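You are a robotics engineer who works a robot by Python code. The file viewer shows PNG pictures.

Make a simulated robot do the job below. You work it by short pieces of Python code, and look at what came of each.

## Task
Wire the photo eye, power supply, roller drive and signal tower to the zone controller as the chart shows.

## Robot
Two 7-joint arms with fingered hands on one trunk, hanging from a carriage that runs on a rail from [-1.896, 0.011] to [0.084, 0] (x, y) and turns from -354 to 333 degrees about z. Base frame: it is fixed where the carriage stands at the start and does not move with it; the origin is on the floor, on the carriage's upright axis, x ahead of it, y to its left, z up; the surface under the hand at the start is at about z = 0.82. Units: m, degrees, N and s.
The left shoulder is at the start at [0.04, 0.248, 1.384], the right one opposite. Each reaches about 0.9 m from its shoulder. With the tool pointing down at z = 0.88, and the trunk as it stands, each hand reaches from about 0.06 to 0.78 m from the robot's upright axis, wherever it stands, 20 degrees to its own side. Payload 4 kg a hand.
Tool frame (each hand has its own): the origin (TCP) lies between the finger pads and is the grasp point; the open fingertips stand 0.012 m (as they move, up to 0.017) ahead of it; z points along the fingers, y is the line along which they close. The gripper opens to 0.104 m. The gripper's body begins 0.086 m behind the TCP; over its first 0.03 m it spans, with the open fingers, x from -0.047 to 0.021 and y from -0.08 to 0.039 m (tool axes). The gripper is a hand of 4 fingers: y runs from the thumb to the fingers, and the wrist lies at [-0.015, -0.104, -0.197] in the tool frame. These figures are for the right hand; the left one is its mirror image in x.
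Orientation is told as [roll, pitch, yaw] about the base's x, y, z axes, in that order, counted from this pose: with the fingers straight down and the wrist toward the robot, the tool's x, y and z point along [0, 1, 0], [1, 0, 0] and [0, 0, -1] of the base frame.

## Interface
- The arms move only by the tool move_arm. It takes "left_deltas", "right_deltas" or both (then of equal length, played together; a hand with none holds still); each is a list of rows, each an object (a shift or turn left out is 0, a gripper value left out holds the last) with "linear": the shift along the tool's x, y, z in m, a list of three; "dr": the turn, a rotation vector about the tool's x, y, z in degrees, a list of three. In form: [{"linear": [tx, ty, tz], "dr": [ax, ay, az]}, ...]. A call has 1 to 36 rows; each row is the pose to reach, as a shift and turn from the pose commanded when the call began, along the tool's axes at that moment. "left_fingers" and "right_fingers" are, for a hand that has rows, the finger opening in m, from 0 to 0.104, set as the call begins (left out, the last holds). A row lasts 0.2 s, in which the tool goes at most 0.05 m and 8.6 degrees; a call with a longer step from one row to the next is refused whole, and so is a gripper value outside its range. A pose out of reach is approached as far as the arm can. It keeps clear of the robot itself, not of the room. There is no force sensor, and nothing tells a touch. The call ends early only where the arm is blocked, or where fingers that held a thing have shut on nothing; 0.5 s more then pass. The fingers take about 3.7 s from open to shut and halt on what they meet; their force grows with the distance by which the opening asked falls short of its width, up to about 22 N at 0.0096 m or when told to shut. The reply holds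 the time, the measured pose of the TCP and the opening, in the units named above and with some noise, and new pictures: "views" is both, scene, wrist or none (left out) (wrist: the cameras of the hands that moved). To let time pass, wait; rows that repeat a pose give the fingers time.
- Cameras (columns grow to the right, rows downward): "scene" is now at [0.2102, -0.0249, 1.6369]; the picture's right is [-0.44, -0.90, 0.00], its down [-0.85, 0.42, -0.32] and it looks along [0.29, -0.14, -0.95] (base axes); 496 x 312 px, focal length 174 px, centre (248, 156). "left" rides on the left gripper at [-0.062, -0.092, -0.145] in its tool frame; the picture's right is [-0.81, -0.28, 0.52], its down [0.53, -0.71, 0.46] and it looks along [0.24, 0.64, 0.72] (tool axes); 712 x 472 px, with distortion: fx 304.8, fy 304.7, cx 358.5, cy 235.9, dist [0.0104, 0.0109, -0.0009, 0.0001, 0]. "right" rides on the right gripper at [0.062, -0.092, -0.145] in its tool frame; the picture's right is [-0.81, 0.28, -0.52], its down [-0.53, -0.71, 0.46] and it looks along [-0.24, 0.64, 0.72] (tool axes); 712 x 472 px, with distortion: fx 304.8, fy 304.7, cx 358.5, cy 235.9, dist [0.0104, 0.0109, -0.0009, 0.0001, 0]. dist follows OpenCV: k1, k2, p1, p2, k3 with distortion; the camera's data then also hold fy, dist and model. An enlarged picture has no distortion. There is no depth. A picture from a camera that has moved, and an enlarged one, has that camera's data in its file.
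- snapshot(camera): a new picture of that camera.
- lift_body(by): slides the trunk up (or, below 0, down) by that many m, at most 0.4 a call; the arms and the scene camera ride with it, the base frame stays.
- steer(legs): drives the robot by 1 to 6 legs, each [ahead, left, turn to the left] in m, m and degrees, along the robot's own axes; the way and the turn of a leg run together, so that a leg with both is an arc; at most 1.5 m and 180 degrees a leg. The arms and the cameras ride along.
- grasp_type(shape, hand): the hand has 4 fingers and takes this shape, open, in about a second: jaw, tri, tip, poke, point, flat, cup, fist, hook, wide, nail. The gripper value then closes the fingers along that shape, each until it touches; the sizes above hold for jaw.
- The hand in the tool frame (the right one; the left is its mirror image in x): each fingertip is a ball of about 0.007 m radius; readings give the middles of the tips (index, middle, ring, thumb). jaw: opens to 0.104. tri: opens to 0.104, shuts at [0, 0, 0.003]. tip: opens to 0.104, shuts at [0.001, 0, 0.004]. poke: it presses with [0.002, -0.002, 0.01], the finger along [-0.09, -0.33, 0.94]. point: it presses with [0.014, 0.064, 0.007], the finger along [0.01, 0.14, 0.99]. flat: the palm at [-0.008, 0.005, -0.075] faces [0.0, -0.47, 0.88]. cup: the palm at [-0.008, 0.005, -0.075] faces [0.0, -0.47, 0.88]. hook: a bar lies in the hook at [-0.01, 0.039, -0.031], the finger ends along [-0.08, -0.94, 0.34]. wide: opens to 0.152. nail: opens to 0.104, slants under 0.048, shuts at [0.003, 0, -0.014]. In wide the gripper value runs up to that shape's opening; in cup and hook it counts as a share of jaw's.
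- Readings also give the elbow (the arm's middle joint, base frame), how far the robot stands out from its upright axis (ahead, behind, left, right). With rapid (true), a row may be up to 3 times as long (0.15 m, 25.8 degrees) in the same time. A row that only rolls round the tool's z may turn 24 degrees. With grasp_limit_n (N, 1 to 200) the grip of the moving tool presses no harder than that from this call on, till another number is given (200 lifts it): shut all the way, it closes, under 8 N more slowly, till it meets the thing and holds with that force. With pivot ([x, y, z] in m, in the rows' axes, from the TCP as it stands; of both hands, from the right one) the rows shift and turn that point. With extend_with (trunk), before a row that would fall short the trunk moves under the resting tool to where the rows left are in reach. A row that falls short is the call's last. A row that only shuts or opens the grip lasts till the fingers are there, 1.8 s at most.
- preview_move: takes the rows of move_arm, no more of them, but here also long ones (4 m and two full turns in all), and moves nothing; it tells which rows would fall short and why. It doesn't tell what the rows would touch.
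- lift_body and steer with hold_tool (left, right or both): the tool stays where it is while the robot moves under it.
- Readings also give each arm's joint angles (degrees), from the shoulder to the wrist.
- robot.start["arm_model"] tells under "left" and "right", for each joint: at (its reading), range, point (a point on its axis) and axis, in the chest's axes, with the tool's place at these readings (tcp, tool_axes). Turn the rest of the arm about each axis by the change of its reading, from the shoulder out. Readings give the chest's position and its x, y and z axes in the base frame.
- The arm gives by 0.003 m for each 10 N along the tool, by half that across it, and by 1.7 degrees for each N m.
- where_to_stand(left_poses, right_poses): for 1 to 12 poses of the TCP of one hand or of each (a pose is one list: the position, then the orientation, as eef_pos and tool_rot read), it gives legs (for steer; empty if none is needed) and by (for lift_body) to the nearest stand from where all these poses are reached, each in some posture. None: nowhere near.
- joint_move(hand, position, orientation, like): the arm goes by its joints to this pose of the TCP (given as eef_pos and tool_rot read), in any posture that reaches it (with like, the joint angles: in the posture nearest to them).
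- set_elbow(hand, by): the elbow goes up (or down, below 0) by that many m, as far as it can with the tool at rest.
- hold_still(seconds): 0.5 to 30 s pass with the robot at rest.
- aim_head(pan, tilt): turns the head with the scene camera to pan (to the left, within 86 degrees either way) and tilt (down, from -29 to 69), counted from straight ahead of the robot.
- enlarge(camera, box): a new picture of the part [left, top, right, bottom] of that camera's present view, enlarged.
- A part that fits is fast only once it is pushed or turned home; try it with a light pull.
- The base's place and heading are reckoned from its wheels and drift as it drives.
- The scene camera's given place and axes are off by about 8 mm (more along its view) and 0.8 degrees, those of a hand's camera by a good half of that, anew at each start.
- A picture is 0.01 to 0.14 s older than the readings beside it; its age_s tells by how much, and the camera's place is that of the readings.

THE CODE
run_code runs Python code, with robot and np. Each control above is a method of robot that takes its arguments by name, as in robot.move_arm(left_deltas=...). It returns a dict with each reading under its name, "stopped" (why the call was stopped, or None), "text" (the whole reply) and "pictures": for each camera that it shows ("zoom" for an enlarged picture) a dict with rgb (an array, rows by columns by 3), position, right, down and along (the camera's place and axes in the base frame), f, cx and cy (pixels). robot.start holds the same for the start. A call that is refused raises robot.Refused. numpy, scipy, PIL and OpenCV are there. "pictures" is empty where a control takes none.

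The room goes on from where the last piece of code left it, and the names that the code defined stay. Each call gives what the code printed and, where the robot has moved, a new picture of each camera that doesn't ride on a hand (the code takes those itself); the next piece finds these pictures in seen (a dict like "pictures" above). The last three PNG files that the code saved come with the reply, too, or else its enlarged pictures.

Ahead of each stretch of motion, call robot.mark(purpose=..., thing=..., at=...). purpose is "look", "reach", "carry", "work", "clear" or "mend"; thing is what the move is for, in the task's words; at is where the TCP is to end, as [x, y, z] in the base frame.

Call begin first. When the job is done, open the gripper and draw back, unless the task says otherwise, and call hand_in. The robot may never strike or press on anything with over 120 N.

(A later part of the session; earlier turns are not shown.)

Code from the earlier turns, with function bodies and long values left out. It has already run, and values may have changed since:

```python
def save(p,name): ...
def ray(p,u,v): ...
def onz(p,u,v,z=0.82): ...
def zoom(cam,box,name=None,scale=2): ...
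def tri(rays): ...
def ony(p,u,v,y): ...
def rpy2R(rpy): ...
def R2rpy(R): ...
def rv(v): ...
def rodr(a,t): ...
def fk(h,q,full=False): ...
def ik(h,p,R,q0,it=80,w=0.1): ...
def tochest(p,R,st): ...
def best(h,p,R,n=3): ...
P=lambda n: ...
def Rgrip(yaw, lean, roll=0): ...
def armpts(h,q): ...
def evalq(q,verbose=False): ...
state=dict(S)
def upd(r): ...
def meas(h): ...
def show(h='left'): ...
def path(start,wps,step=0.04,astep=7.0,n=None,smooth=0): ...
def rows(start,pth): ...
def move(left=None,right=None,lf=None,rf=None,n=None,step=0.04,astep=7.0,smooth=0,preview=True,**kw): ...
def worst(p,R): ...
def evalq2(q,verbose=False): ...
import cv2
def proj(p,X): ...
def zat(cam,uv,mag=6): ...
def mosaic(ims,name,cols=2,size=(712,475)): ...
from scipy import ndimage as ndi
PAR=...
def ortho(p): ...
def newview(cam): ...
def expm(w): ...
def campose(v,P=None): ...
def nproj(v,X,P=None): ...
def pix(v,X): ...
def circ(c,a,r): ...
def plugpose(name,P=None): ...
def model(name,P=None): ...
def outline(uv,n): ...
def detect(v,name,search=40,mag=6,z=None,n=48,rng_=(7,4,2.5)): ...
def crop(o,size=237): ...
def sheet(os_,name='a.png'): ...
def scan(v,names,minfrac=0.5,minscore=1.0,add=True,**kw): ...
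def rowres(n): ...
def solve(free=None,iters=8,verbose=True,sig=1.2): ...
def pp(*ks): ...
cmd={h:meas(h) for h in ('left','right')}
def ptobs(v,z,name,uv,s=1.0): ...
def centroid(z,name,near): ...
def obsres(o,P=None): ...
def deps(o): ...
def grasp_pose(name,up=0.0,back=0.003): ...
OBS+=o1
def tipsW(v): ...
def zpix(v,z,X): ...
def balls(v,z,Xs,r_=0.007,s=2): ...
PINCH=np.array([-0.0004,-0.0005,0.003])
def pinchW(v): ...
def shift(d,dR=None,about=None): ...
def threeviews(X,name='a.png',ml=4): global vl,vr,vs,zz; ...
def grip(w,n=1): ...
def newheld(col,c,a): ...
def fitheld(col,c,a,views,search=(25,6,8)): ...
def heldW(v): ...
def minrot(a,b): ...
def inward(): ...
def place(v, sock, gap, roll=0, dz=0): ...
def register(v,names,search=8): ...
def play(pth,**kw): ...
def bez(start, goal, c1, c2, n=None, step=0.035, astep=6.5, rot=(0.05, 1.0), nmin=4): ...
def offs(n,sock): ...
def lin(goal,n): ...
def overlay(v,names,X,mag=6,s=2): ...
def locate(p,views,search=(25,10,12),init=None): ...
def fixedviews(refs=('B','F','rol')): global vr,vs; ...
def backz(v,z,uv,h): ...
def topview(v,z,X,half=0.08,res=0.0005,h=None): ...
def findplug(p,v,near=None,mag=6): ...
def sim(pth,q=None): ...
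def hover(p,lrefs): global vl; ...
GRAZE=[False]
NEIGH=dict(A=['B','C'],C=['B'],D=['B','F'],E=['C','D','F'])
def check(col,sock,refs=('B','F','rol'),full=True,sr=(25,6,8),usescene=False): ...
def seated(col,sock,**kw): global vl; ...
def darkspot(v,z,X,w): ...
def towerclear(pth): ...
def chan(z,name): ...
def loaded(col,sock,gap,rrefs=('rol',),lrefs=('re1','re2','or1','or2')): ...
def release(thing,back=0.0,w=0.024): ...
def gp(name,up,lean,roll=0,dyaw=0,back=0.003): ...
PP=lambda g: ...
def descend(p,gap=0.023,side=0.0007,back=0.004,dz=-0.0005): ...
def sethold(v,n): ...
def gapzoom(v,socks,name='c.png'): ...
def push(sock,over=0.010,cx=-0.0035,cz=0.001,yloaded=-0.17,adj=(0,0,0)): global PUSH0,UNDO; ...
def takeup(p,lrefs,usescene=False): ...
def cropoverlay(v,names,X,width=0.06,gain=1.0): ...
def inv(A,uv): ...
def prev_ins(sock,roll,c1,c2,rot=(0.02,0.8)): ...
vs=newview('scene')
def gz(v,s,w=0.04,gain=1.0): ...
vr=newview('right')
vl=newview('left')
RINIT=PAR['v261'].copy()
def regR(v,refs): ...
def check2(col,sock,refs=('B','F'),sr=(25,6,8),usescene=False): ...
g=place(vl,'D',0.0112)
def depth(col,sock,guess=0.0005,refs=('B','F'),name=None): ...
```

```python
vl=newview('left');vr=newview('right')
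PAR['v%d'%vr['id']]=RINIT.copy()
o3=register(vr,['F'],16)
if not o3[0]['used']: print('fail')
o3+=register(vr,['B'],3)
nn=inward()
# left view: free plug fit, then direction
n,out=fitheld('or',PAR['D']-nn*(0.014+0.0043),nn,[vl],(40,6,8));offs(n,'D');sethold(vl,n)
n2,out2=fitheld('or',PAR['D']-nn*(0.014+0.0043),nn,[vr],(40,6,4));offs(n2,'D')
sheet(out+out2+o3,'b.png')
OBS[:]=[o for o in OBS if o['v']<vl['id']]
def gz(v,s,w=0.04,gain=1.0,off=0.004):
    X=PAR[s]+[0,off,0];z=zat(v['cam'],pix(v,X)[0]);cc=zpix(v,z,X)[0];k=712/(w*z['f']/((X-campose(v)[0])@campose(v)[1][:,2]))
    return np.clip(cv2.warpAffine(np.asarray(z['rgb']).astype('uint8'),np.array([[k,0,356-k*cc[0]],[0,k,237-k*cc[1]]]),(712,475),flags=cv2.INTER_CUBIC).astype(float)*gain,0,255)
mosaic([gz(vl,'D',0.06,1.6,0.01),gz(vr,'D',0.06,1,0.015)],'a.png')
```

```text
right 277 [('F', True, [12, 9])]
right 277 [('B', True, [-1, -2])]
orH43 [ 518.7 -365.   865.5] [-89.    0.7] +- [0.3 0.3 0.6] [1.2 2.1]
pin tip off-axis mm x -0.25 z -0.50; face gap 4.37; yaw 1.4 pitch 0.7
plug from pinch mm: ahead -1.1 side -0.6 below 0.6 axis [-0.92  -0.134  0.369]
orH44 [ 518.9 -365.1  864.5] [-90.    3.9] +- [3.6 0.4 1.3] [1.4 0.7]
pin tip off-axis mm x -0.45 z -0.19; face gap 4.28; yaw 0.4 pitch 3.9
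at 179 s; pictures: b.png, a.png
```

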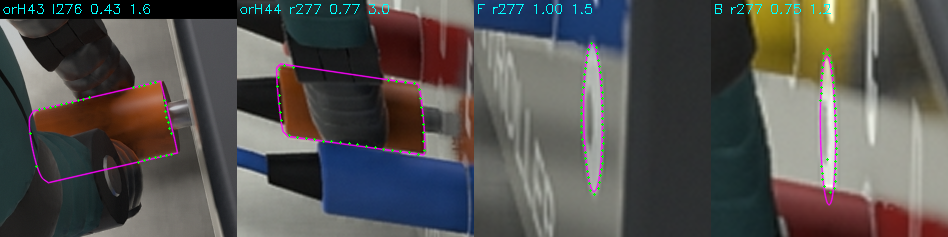

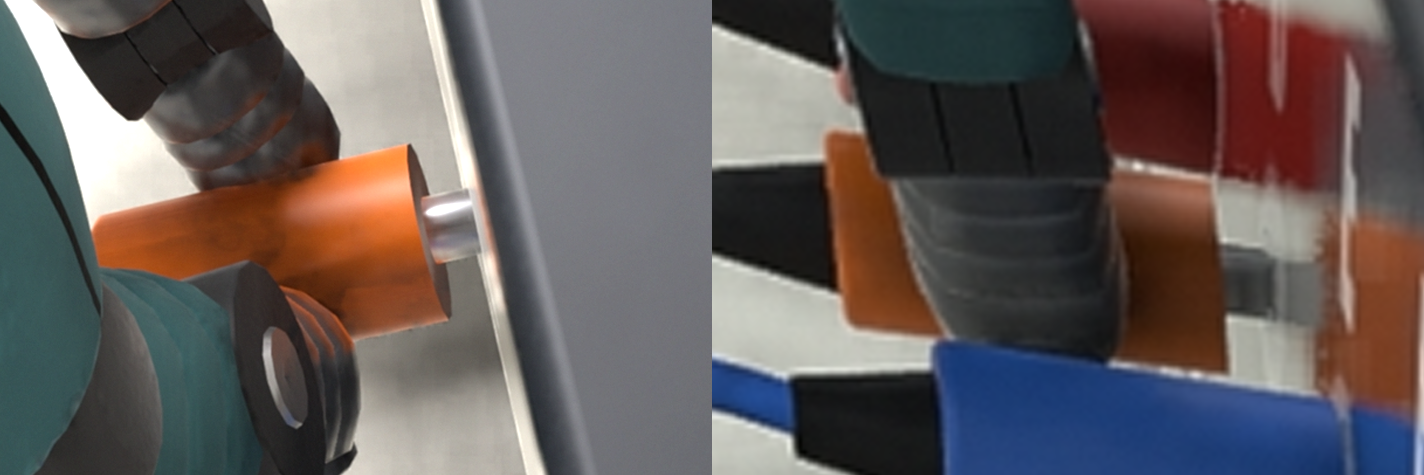

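```python
pth=[shift(np.array([0,0,0.0015])*f,rv([2*f,0,0])) for f in (0.5,1.0)]
play(pth)
def look2(gap=0.003):
    global vl,vr
    vl=newview('left');vr=newview('right')
    PAR['v%d'%vr['id']]=RINIT.copy()
    o3=register(vr,['F'],18);o3+=register(vr,['B'],3);nn=inward()
    n,out=fitheld('or',PAR['D']-nn*(0.014+gap),nn,[vl],(50,6,8));offs(n,'D');sethold(vl,n)
    n2,out2=fitheld('or',PAR['D']-nn*(0.014+gap),nn,[vr],(40,6,9));offs(n2,'D')
    sheet(out+out2+o3,'b.png');OBS[:]=[o for o in OBS if o['v']<vl['id']]
    print('lag',((pinchW(vl)-cmd['left'][0]-cmd['left'][1]@PINCH)*1000).round(1),'pinch-socket',((pinchW(vl)-PAR['D'])*1000).round(1))
    mosaic([gz(vl,'D',0.06,1.6,0.01),gz(vr,'D',0.06,1,0.015)],'a.png')
look2()
```

```text
t 180.0 left [0.5195, -0.3677, 0.8694] [-20.7, -0.5, 8.6] gap 0.0049 q [-5.6, 24.3, 2.2, 110.4, -13.3, -86.2, 96.3] elbow [0.3557, 0.0394, 0.9951] chest [-0.0294, 0.003, 1.2887] stopped None
   err mm [2.9 8.4 0.8] deg [ 0.61 -0.15  0.55] tips [-0.0014, 0.0108, 0.0054] [0.0075, -0.0103, 0.0018]
right 279 [('F', True, [12, 9])]
right 279 [('B', True, [-1, -2])]
orH45 [ 520.  -367.2  864.2] [-95.2   7.1] +- [0.5 0.2 0.8] [1.2 1.7]
pin tip off-axis mm x -1.44 z 0.83; face gap 2.33; yaw -4.8 pitch 7.1
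plug from pinch mm: ahead -1.7 side 0.2 below 1.7 axis [-0.946 -0.236  0.221]
orH46 [ 518.6 -365.   864.7] [-91.    2.1] +- [3.6 0.4 1.3] [1.3 0.8]
pin tip off-axis mm x -1.17 z -0.77; face gap 4.30; yaw -0.6 pitch 2.1
lag [3.7 9.  0.2] pinch-socket [ 0.6 14.7 -0.2]
at 180 s; pictures: scene, b.png, a.png
```

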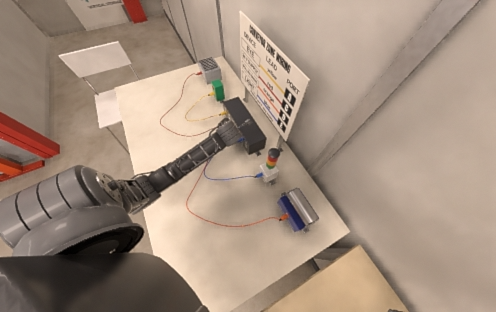

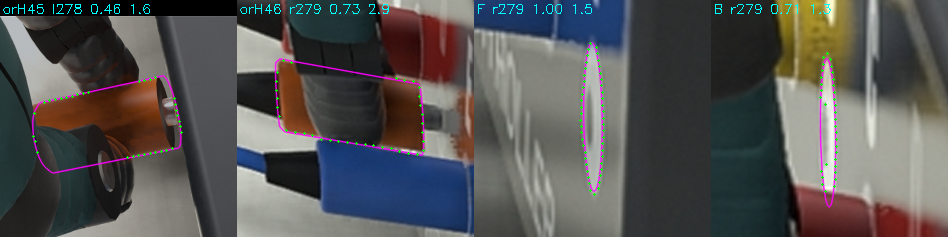

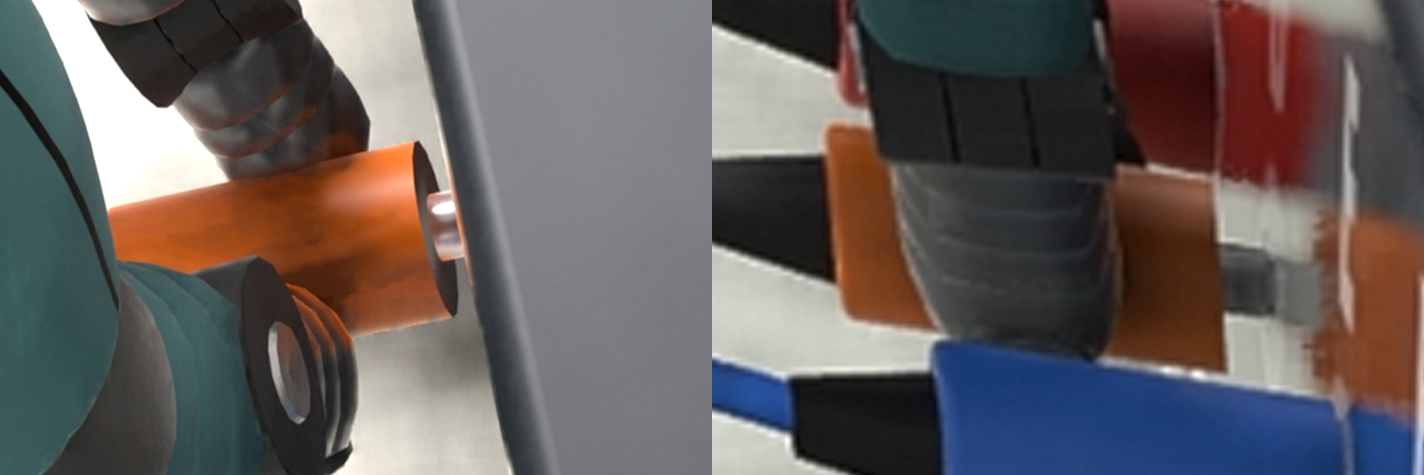

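```python
def silyaw(v,gap,pitch,sock='D',col='or',draw=True):
    nn=inward();c=PAR[sock]-nn*(0.014+gap);z=zat('left',pix(v,c)[0],6);I=ndi.gaussian_filter(chan(z,col),1.0);gy,gx=np.gradient(I);cam=campose(v)[0]
    res=[]
    for yw in np.arange(-8,8.01,0.25):
        a=rv([0,0,yw])@rv([-pitch,0,0])@nn;cc=PAR[sock]-a*(0.014+gap);s=np.cross(a,cc-cam);s/=np.linalg.norm(s);tot=0;info=[]
        for sg in (1,-1):
            X=cc+sg*s*0.0075+np.linspace(-0.014,0.013,90)[:,None]*a;uv=zpix(v,z,X);d=uv[-1]-uv[0];d/=np.linalg.norm(d);nrm=np.array([-d[1],d[0]]);nrm*=np.sign(nrm@(zpix(v,z,cc)[0]-uv[45]))
            best=max(((np.clip(ndi.map_coordinates(gx,(uv+o*nrm).T[::-1],order=1)*nrm[0]+ndi.map_coordinates(gy,(uv+o*nrm).T[::-1],order=1)*nrm[1],0,None).mean(),o) for o in np.arange(-30,30,0.5)))
            tot+=best[0];info.append(uv+best[1]*nrm)
        res.append((tot,yw,info))
    t,yw,info=max(res,key=lambda r:r[0]);print('yaw',yw,'score',round(t,1))
    if draw:
        im=np.clip(np.asarray(z['rgb'])*1.5,0,255).astype('uint8').copy()
        for uv in info: cv2.line(im,tuple(uv[0].round().astype(int)),tuple(uv[-1].round().astype(int)),(0,255,0),1)
        mosaic([im],'c.png')
    return yw
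silyaw(vl,0.0043,2.1);silyaw(vl,0.0043,0)
print(state['left_fingertips'])
p,R=meas('left')
for i in (0,3): print(((p+R@np.array(state['left_fingertips'][i])-PAR['D'])*1000).round(1))
```

```text
yaw -1.75 score 10.5
yaw -0.5 score 10.4
[[-0.0014, 0.0108, 0.0054], [0.0075, -0.0019, -0.059], [0.0249, -0.0032, -0.0662], [0.0075, -0.0103, 0.0018]]
[11.3 14.1 -1.4]
[-11.   20.4  -1.4]
at 180 s; pictures: c.png
```

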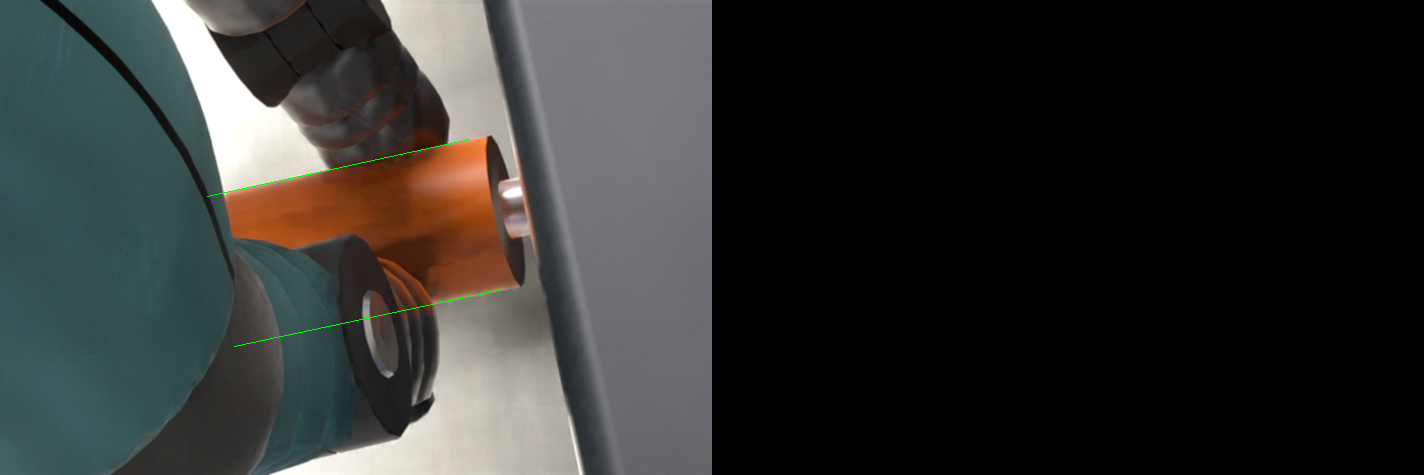

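```python
pth=[shift(np.array([-0.0013,0,0.0011])*f+inward()*0.0015*h) for f,h in ((0.6,0.3),(1.0,1.0))]
play(pth)
look2(0.003)
p,R=meas('left')
for i in (0,3): print(((p+R@np.array(state['left_fingertips'][i])-PAR['D'])*1000).round(1))
```

```text
t 180.7 left [0.5188, -0.3704, 0.8707] [-20.7, -0.6, 8.5] gap 0.0049 q [-5.2, 24.3, 2.0, 110.3, -13.4, -86.4, 96.2] elbow [0.3549, 0.0381, 0.9918] chest [-0.0277, 0.0017, 1.2885] stopped None
   err mm [3.5 7.2 1. ] deg [ 0.62 -0.25  0.45] tips [-0.0011, 0.0118, 0.0052] [0.0075, -0.0103, 0.0018]
right 281 [('F', True, [7, 0])]
right 281 [('B', True, [0, -1])]
orH47 [ 521.1 -365.8  864.9] [-93.9  -1.8] +- [0.6 0.2 0.9] [1.1 1.9]
pin tip off-axis mm x 0.15 z -2.14; face gap 3.57; yaw -3.5 pitch -1.8
plug from pinch mm: ahead -4.8 side 1.9 below 3.0 axis [-0.903 -0.219  0.371]
orH48 [ 518.2 -368.3  864.7] [-91.1   2.3] +- [3.7 0.4 1.3] [1.6 1.2]
pin tip off-axis mm x -1.60 z -0.62; face gap 0.99; yaw -0.7 pitch 2.3
lag [4.9 8.5 0.8] pinch-socket [ 0.5 12.7  1.5]
[11.6 11.9  0. ]
[-11.6  17.7  -0.1]
at 181 s; pictures: scene, b.png, a.png
```

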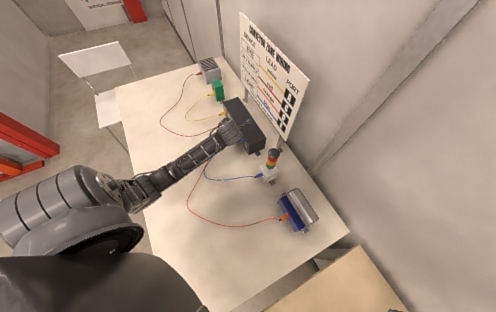

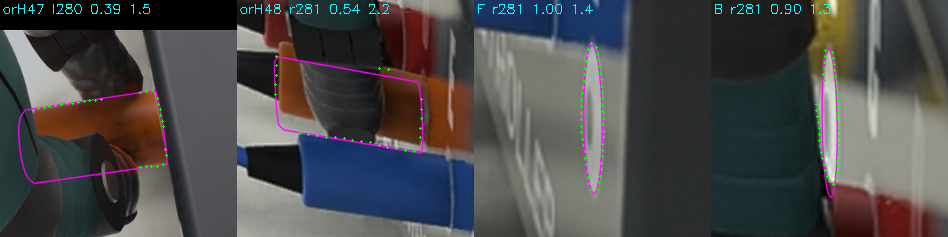

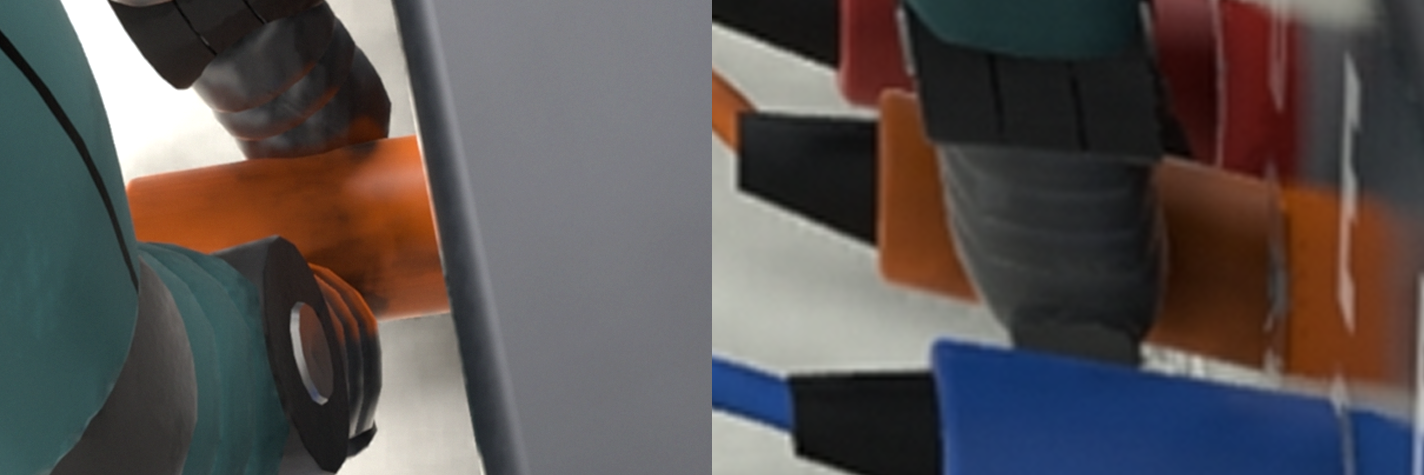

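```python
pth=[shift(-inward()*0.0098*f+np.array([0.0028*f,0,-0.0014*h]),rv([-1.5*f,0,-8*f])) for f,h in ((0.12,0.7),(0.42,1),(0.73,1),(1.0,1))]
play(pth)
look2(0.0003)
p,R=meas('left')
for i in (0,3): print(((p+R@np.array(state['left_fingertips'][i])-PAR['D'])*1000).round(1))
```

```text
t 181.8 left [0.5197, -0.3662, 0.8709] [-22.5, -0.4, 0.8] gap 0.005 q [-10.2, 26.9, 4.5, 112.8, -8.2, -78.8, 92.3] elbow [0.3625, 0.0658, 1.0038] chest [-0.0284, 0.0024, 1.2888] stopped None
   err mm [1.3 1.6 2.7] deg [ 0.28 -0.24  0.75] tips [-0.001, 0.0112, 0.0045] [0.0028, -0.0104, 0.0017]
right 283 [('F', True, [8, 9])]
right 283 [('B', True, [-1, -1])]
orH49 [ 519.7 -376.3  864.2] [ 49.2 -44.8] +- [0.4 0.2 0.7] [2.1 1.3]
pin tip off-axis mm x 11.32 z -19.08; face gap 14.57; yaw 139.6 pitch -44.8
plug from pinch mm: ahead -1.3 side 0.2 below -6.8 axis [0.761 0.465 0.452]
orH50 [ 518.9 -368.7  864.2] [-90.6   2.7] +- [3.7 0.4 1.3] [1.5 1. ]
pin tip off-axis mm x -0.64 z -0.98; face gap 0.67; yaw -0.2 pitch 2.7
lag [1.5 0.1 1.8] pinch-socket [-0.  14.1  1.1]
[11.6 14.6  0.9]
[-10.1  18.9   1.9]
at 182 s; pictures: scene, b.png, a.png
```

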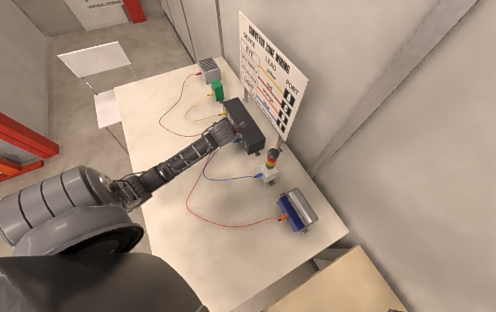

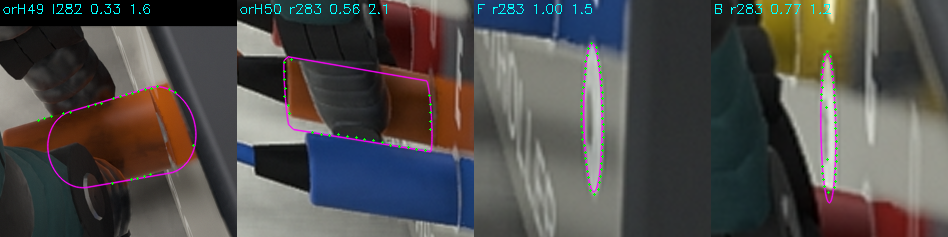

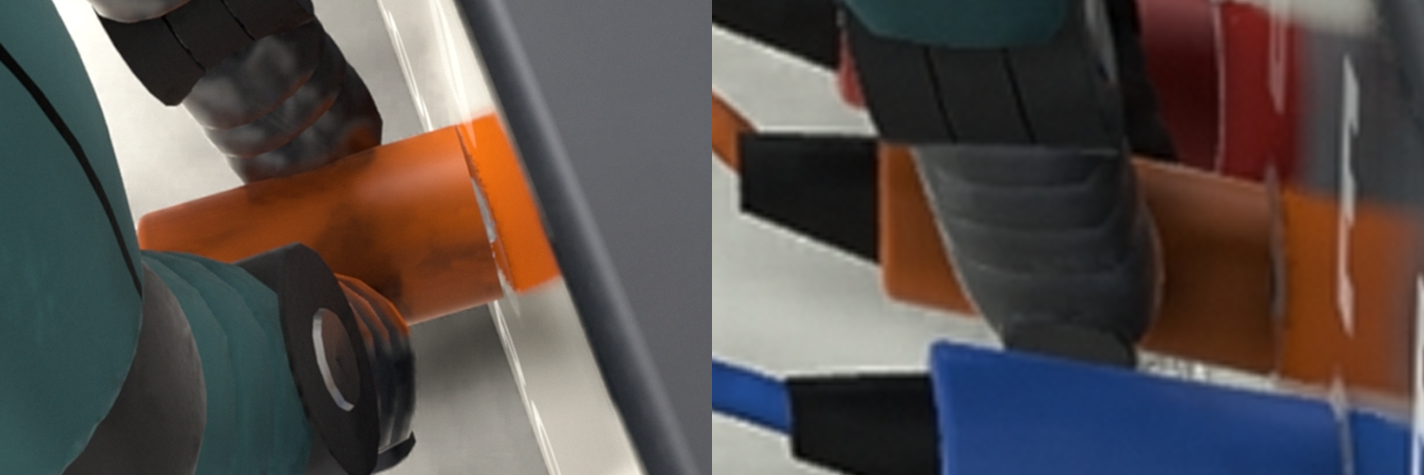

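```python
play([shift(-inward()*0.0032+np.array([-0.0003,0,0.0002]))])
seated('or','D',refs=('F',))
vr=newview('right')
mosaic([gz(vl,'D',0.06,1.6,0.01),gz(vr,'D',0.06,1,0.015)],'b.png')
```

```text
t 182.1 left [0.5186, -0.3668, 0.8699] [-22.8, -0.4, 0.4] gap 0.005 q [-10.8, 26.9, 4.8, 113.1, -8.0, -78.4, 92.2] elbow [0.3633, 0.0688, 0.999] chest [-0.0293, 0.0002, 1.2886] stopped None
   err mm [ 0.5 -2.2  1.5] deg [-0.02 -0.24  0.35] tips [-0.0021, 0.0112, 0.0054] [0.0022, -0.0106, 0.0034]
right 284 [('F', False, [5, -2])]
gap mm -2.80 score 11.0
lag [ 1.4 -0.6  2. ] pinch-socket [-0.4 16.6  1.4]
at 182 s; pictures: scene, a.png, b.png
```

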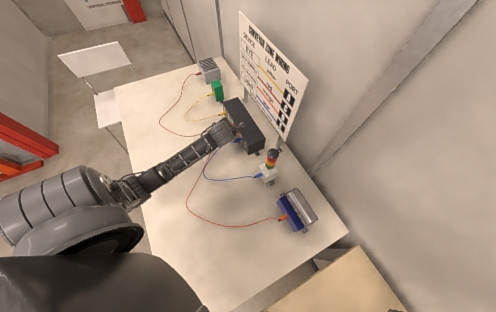

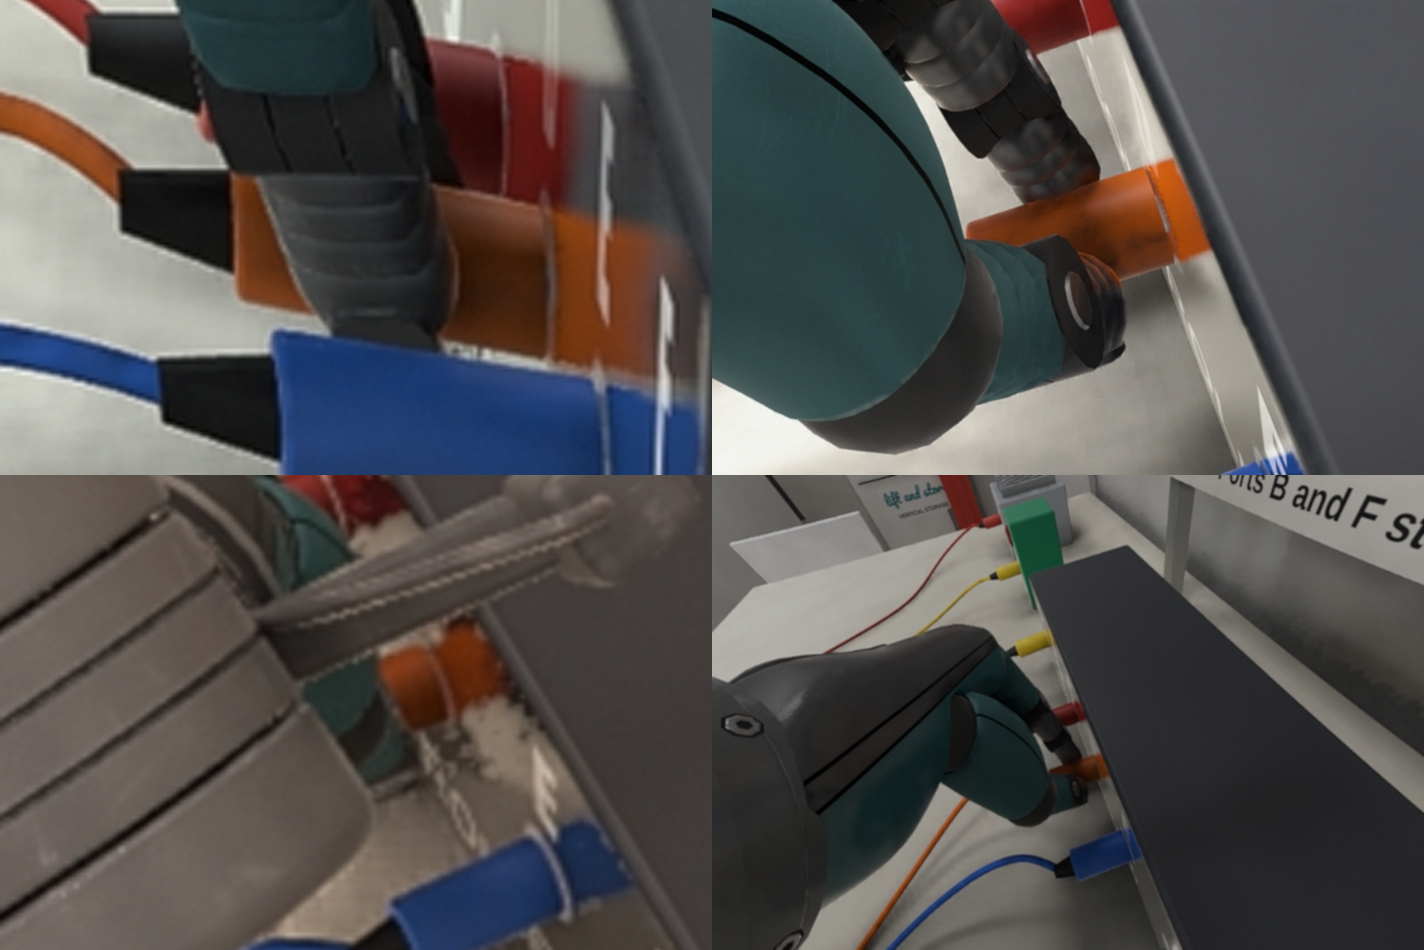

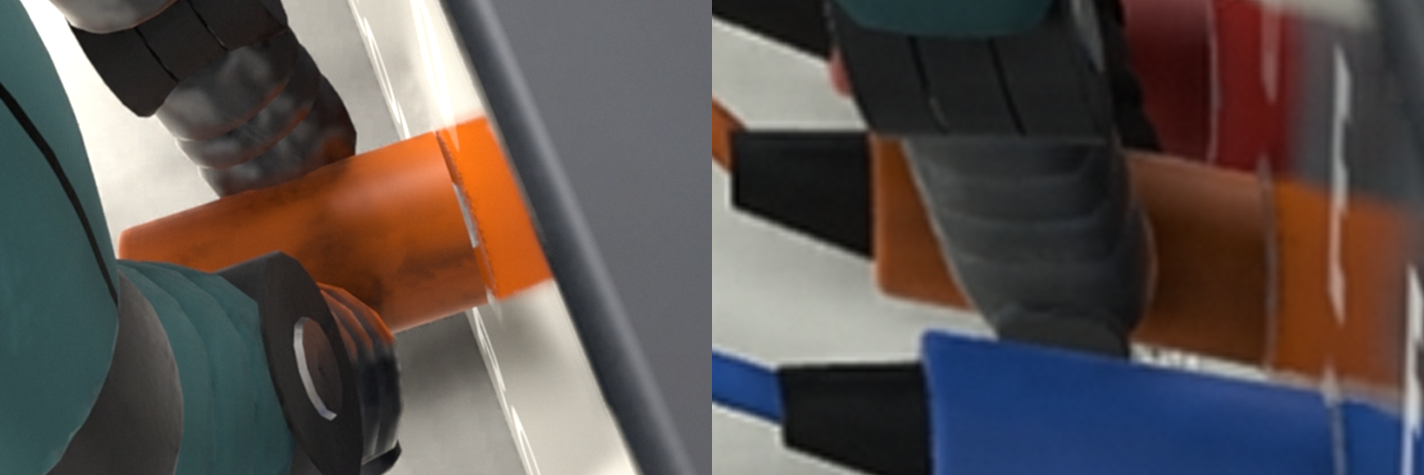

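```python
gE=(cmd['left'][0]+np.array([0,0.11,0.13]),cmd['left'][1])
robot.mark(purpose='clear',thing='orange lead in port D',at=gE[0].round(3).tolist())
grip(0.024)
pth=bez(cmd['left'],gE,[0,0.015,0.06],[0,-0.04,-0.03])
sim(pth)
play(pth)
vl=newview('left');vs=newview('scene');vr=newview('right')
register(vs,['B','F'],4)
mosaic([gz(vs,s,0.07,1,0.012) for s in ('psu','eye','light','rol')],'a.png')
mosaic([gz(vl,s,0.07,1.5,0.012) for s in ('A','C','D','E')],'b.png')
z=robot.enlarge(camera='scene',box=[150,0,350,245])['pictures']['zoom']['rgb']
z2=robot.enlarge(camera='scene',box=[215,5,335,145])['pictures']['zoom']['rgb']
mosaic([z,z2,vl['pic'],vr['pic']],'c.png')
```

```text
t 183.5 left [0.5186, -0.3655, 0.8699] [-22.4, -0.2, 0.5] gap 0.0261 q [-11.0, 26.9, 4.9, 113.3, -7.8, -78.4, 92.1] elbow [0.3623, 0.0669, 1.0006] chest [-0.0295, 0.0005, 1.2886] stopped None
[[0.0, 0.02, 0.0038], [0.0072, -0.0037, -0.0514], [0.0241, -0.0063, -0.0558], [0.0003, -0.0199, 0.0023]]
sim q [-27.  27.  28. 141.   7. -91.  82.] err 0.0000 margin 3 elbow z 1.001
t 185.4 left [0.5173, -0.2556, 1.0007] [-22.4, -0.2, 0.5] gap 0.0261 q [-27.7, 28.9, 28.0, 141.2, 7.0, -92.3, 83.7] elbow [0.3682, 0.1522, 1.0292] chest [-0.0295, 0.0005, 1.2889] stopped None
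   err mm [-0.8 -1.   2.3] deg [ 0.38 -0.04  0.45] tips [0.0, 0.02, 0.0038] [0.0003, -0.0199, 0.0023]
scene 289 [('B', True, [0, 1]), ('F', True, [0, 0])]
at 185 s; pictures: scene, a.png, b.png, c.png
```

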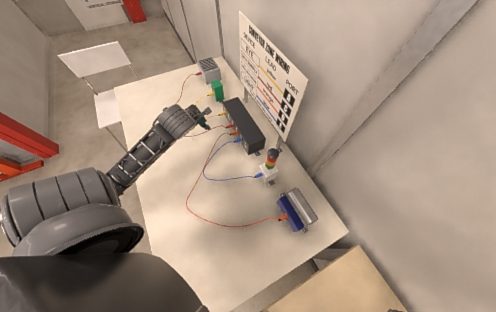

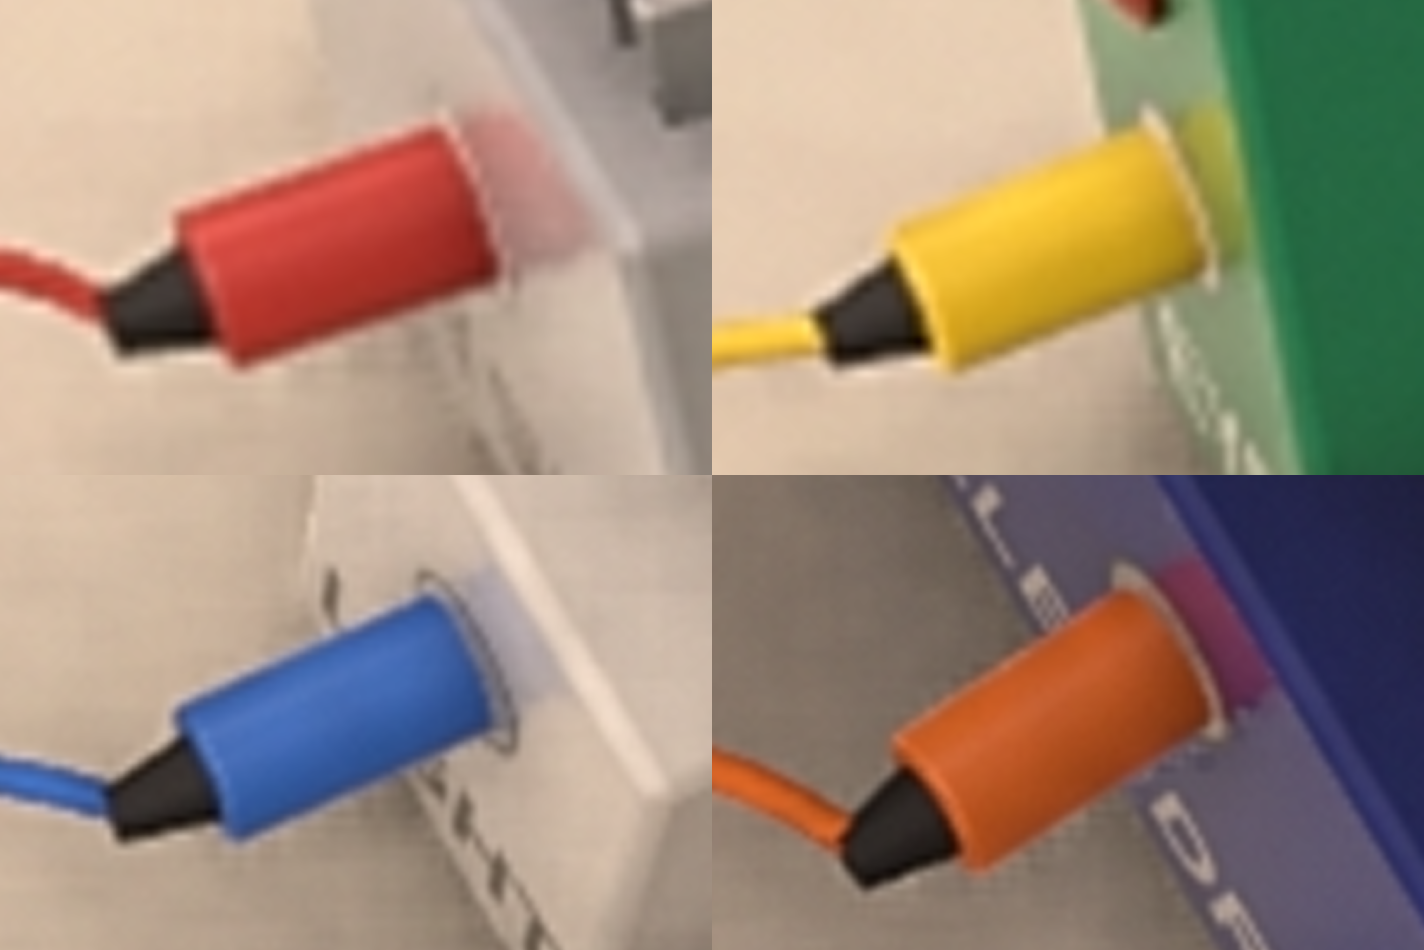

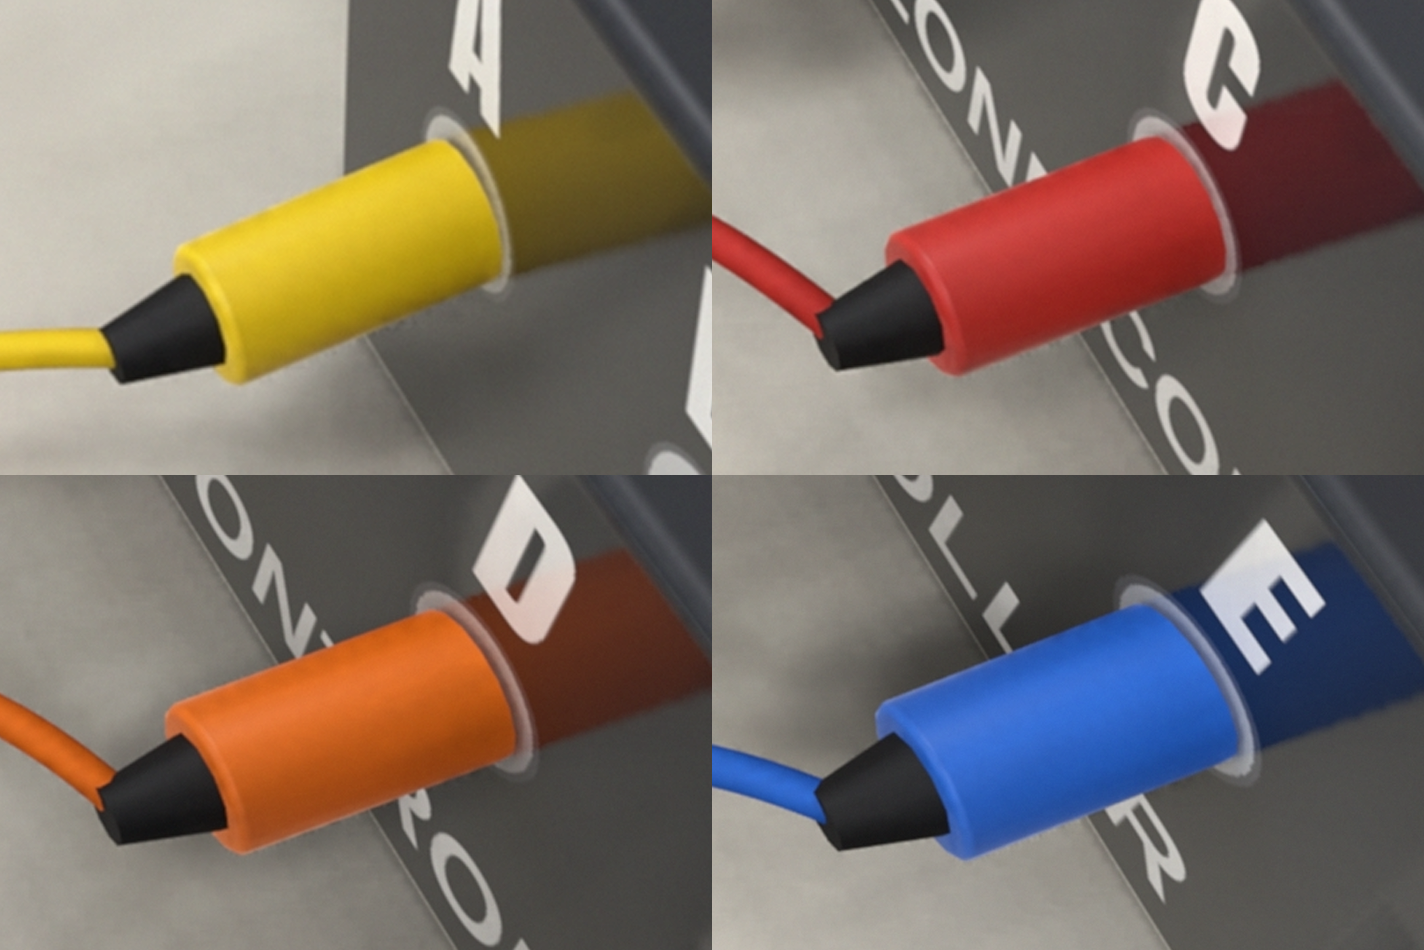

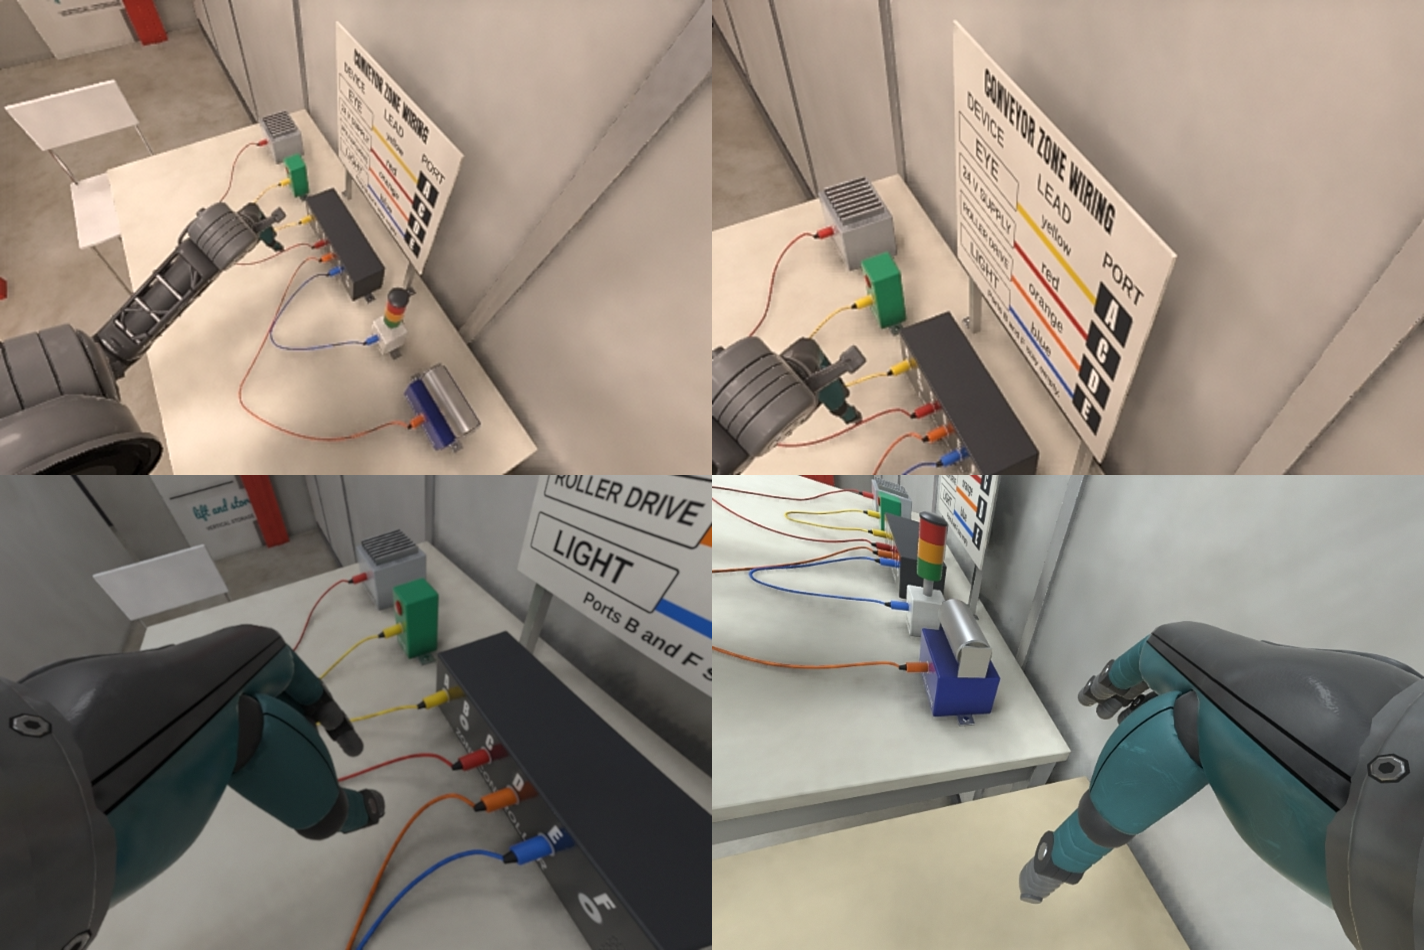

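```python
vr=newview('right');regR(vr,('B','F'))
mosaic([gz(vr,'D',0.10,1,0.012),gz(vr,'light',0.06,1,0.012),gz(vr,'eye',0.16,1,0.012),gz(vr,'rol',0.06,1,0.012)],'a.png')
```

```text
right 291 [('B', np.False_, [-1, -5]), ('F', False, [5, -2])]
at 185 s; pictures: a.png
```

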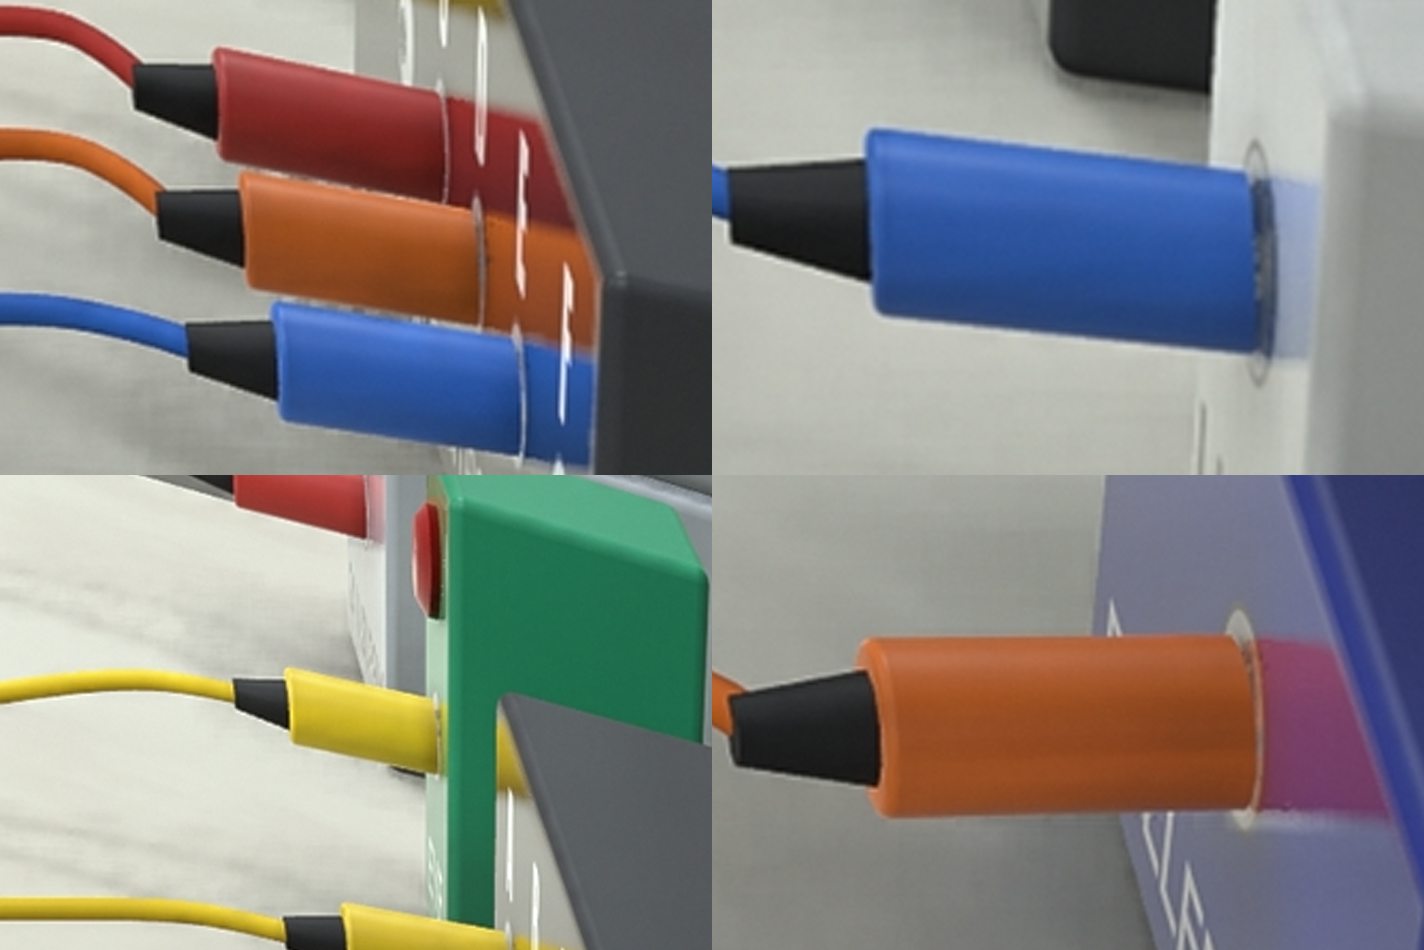

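Request:
hand_in()

```text
Handed in.
```

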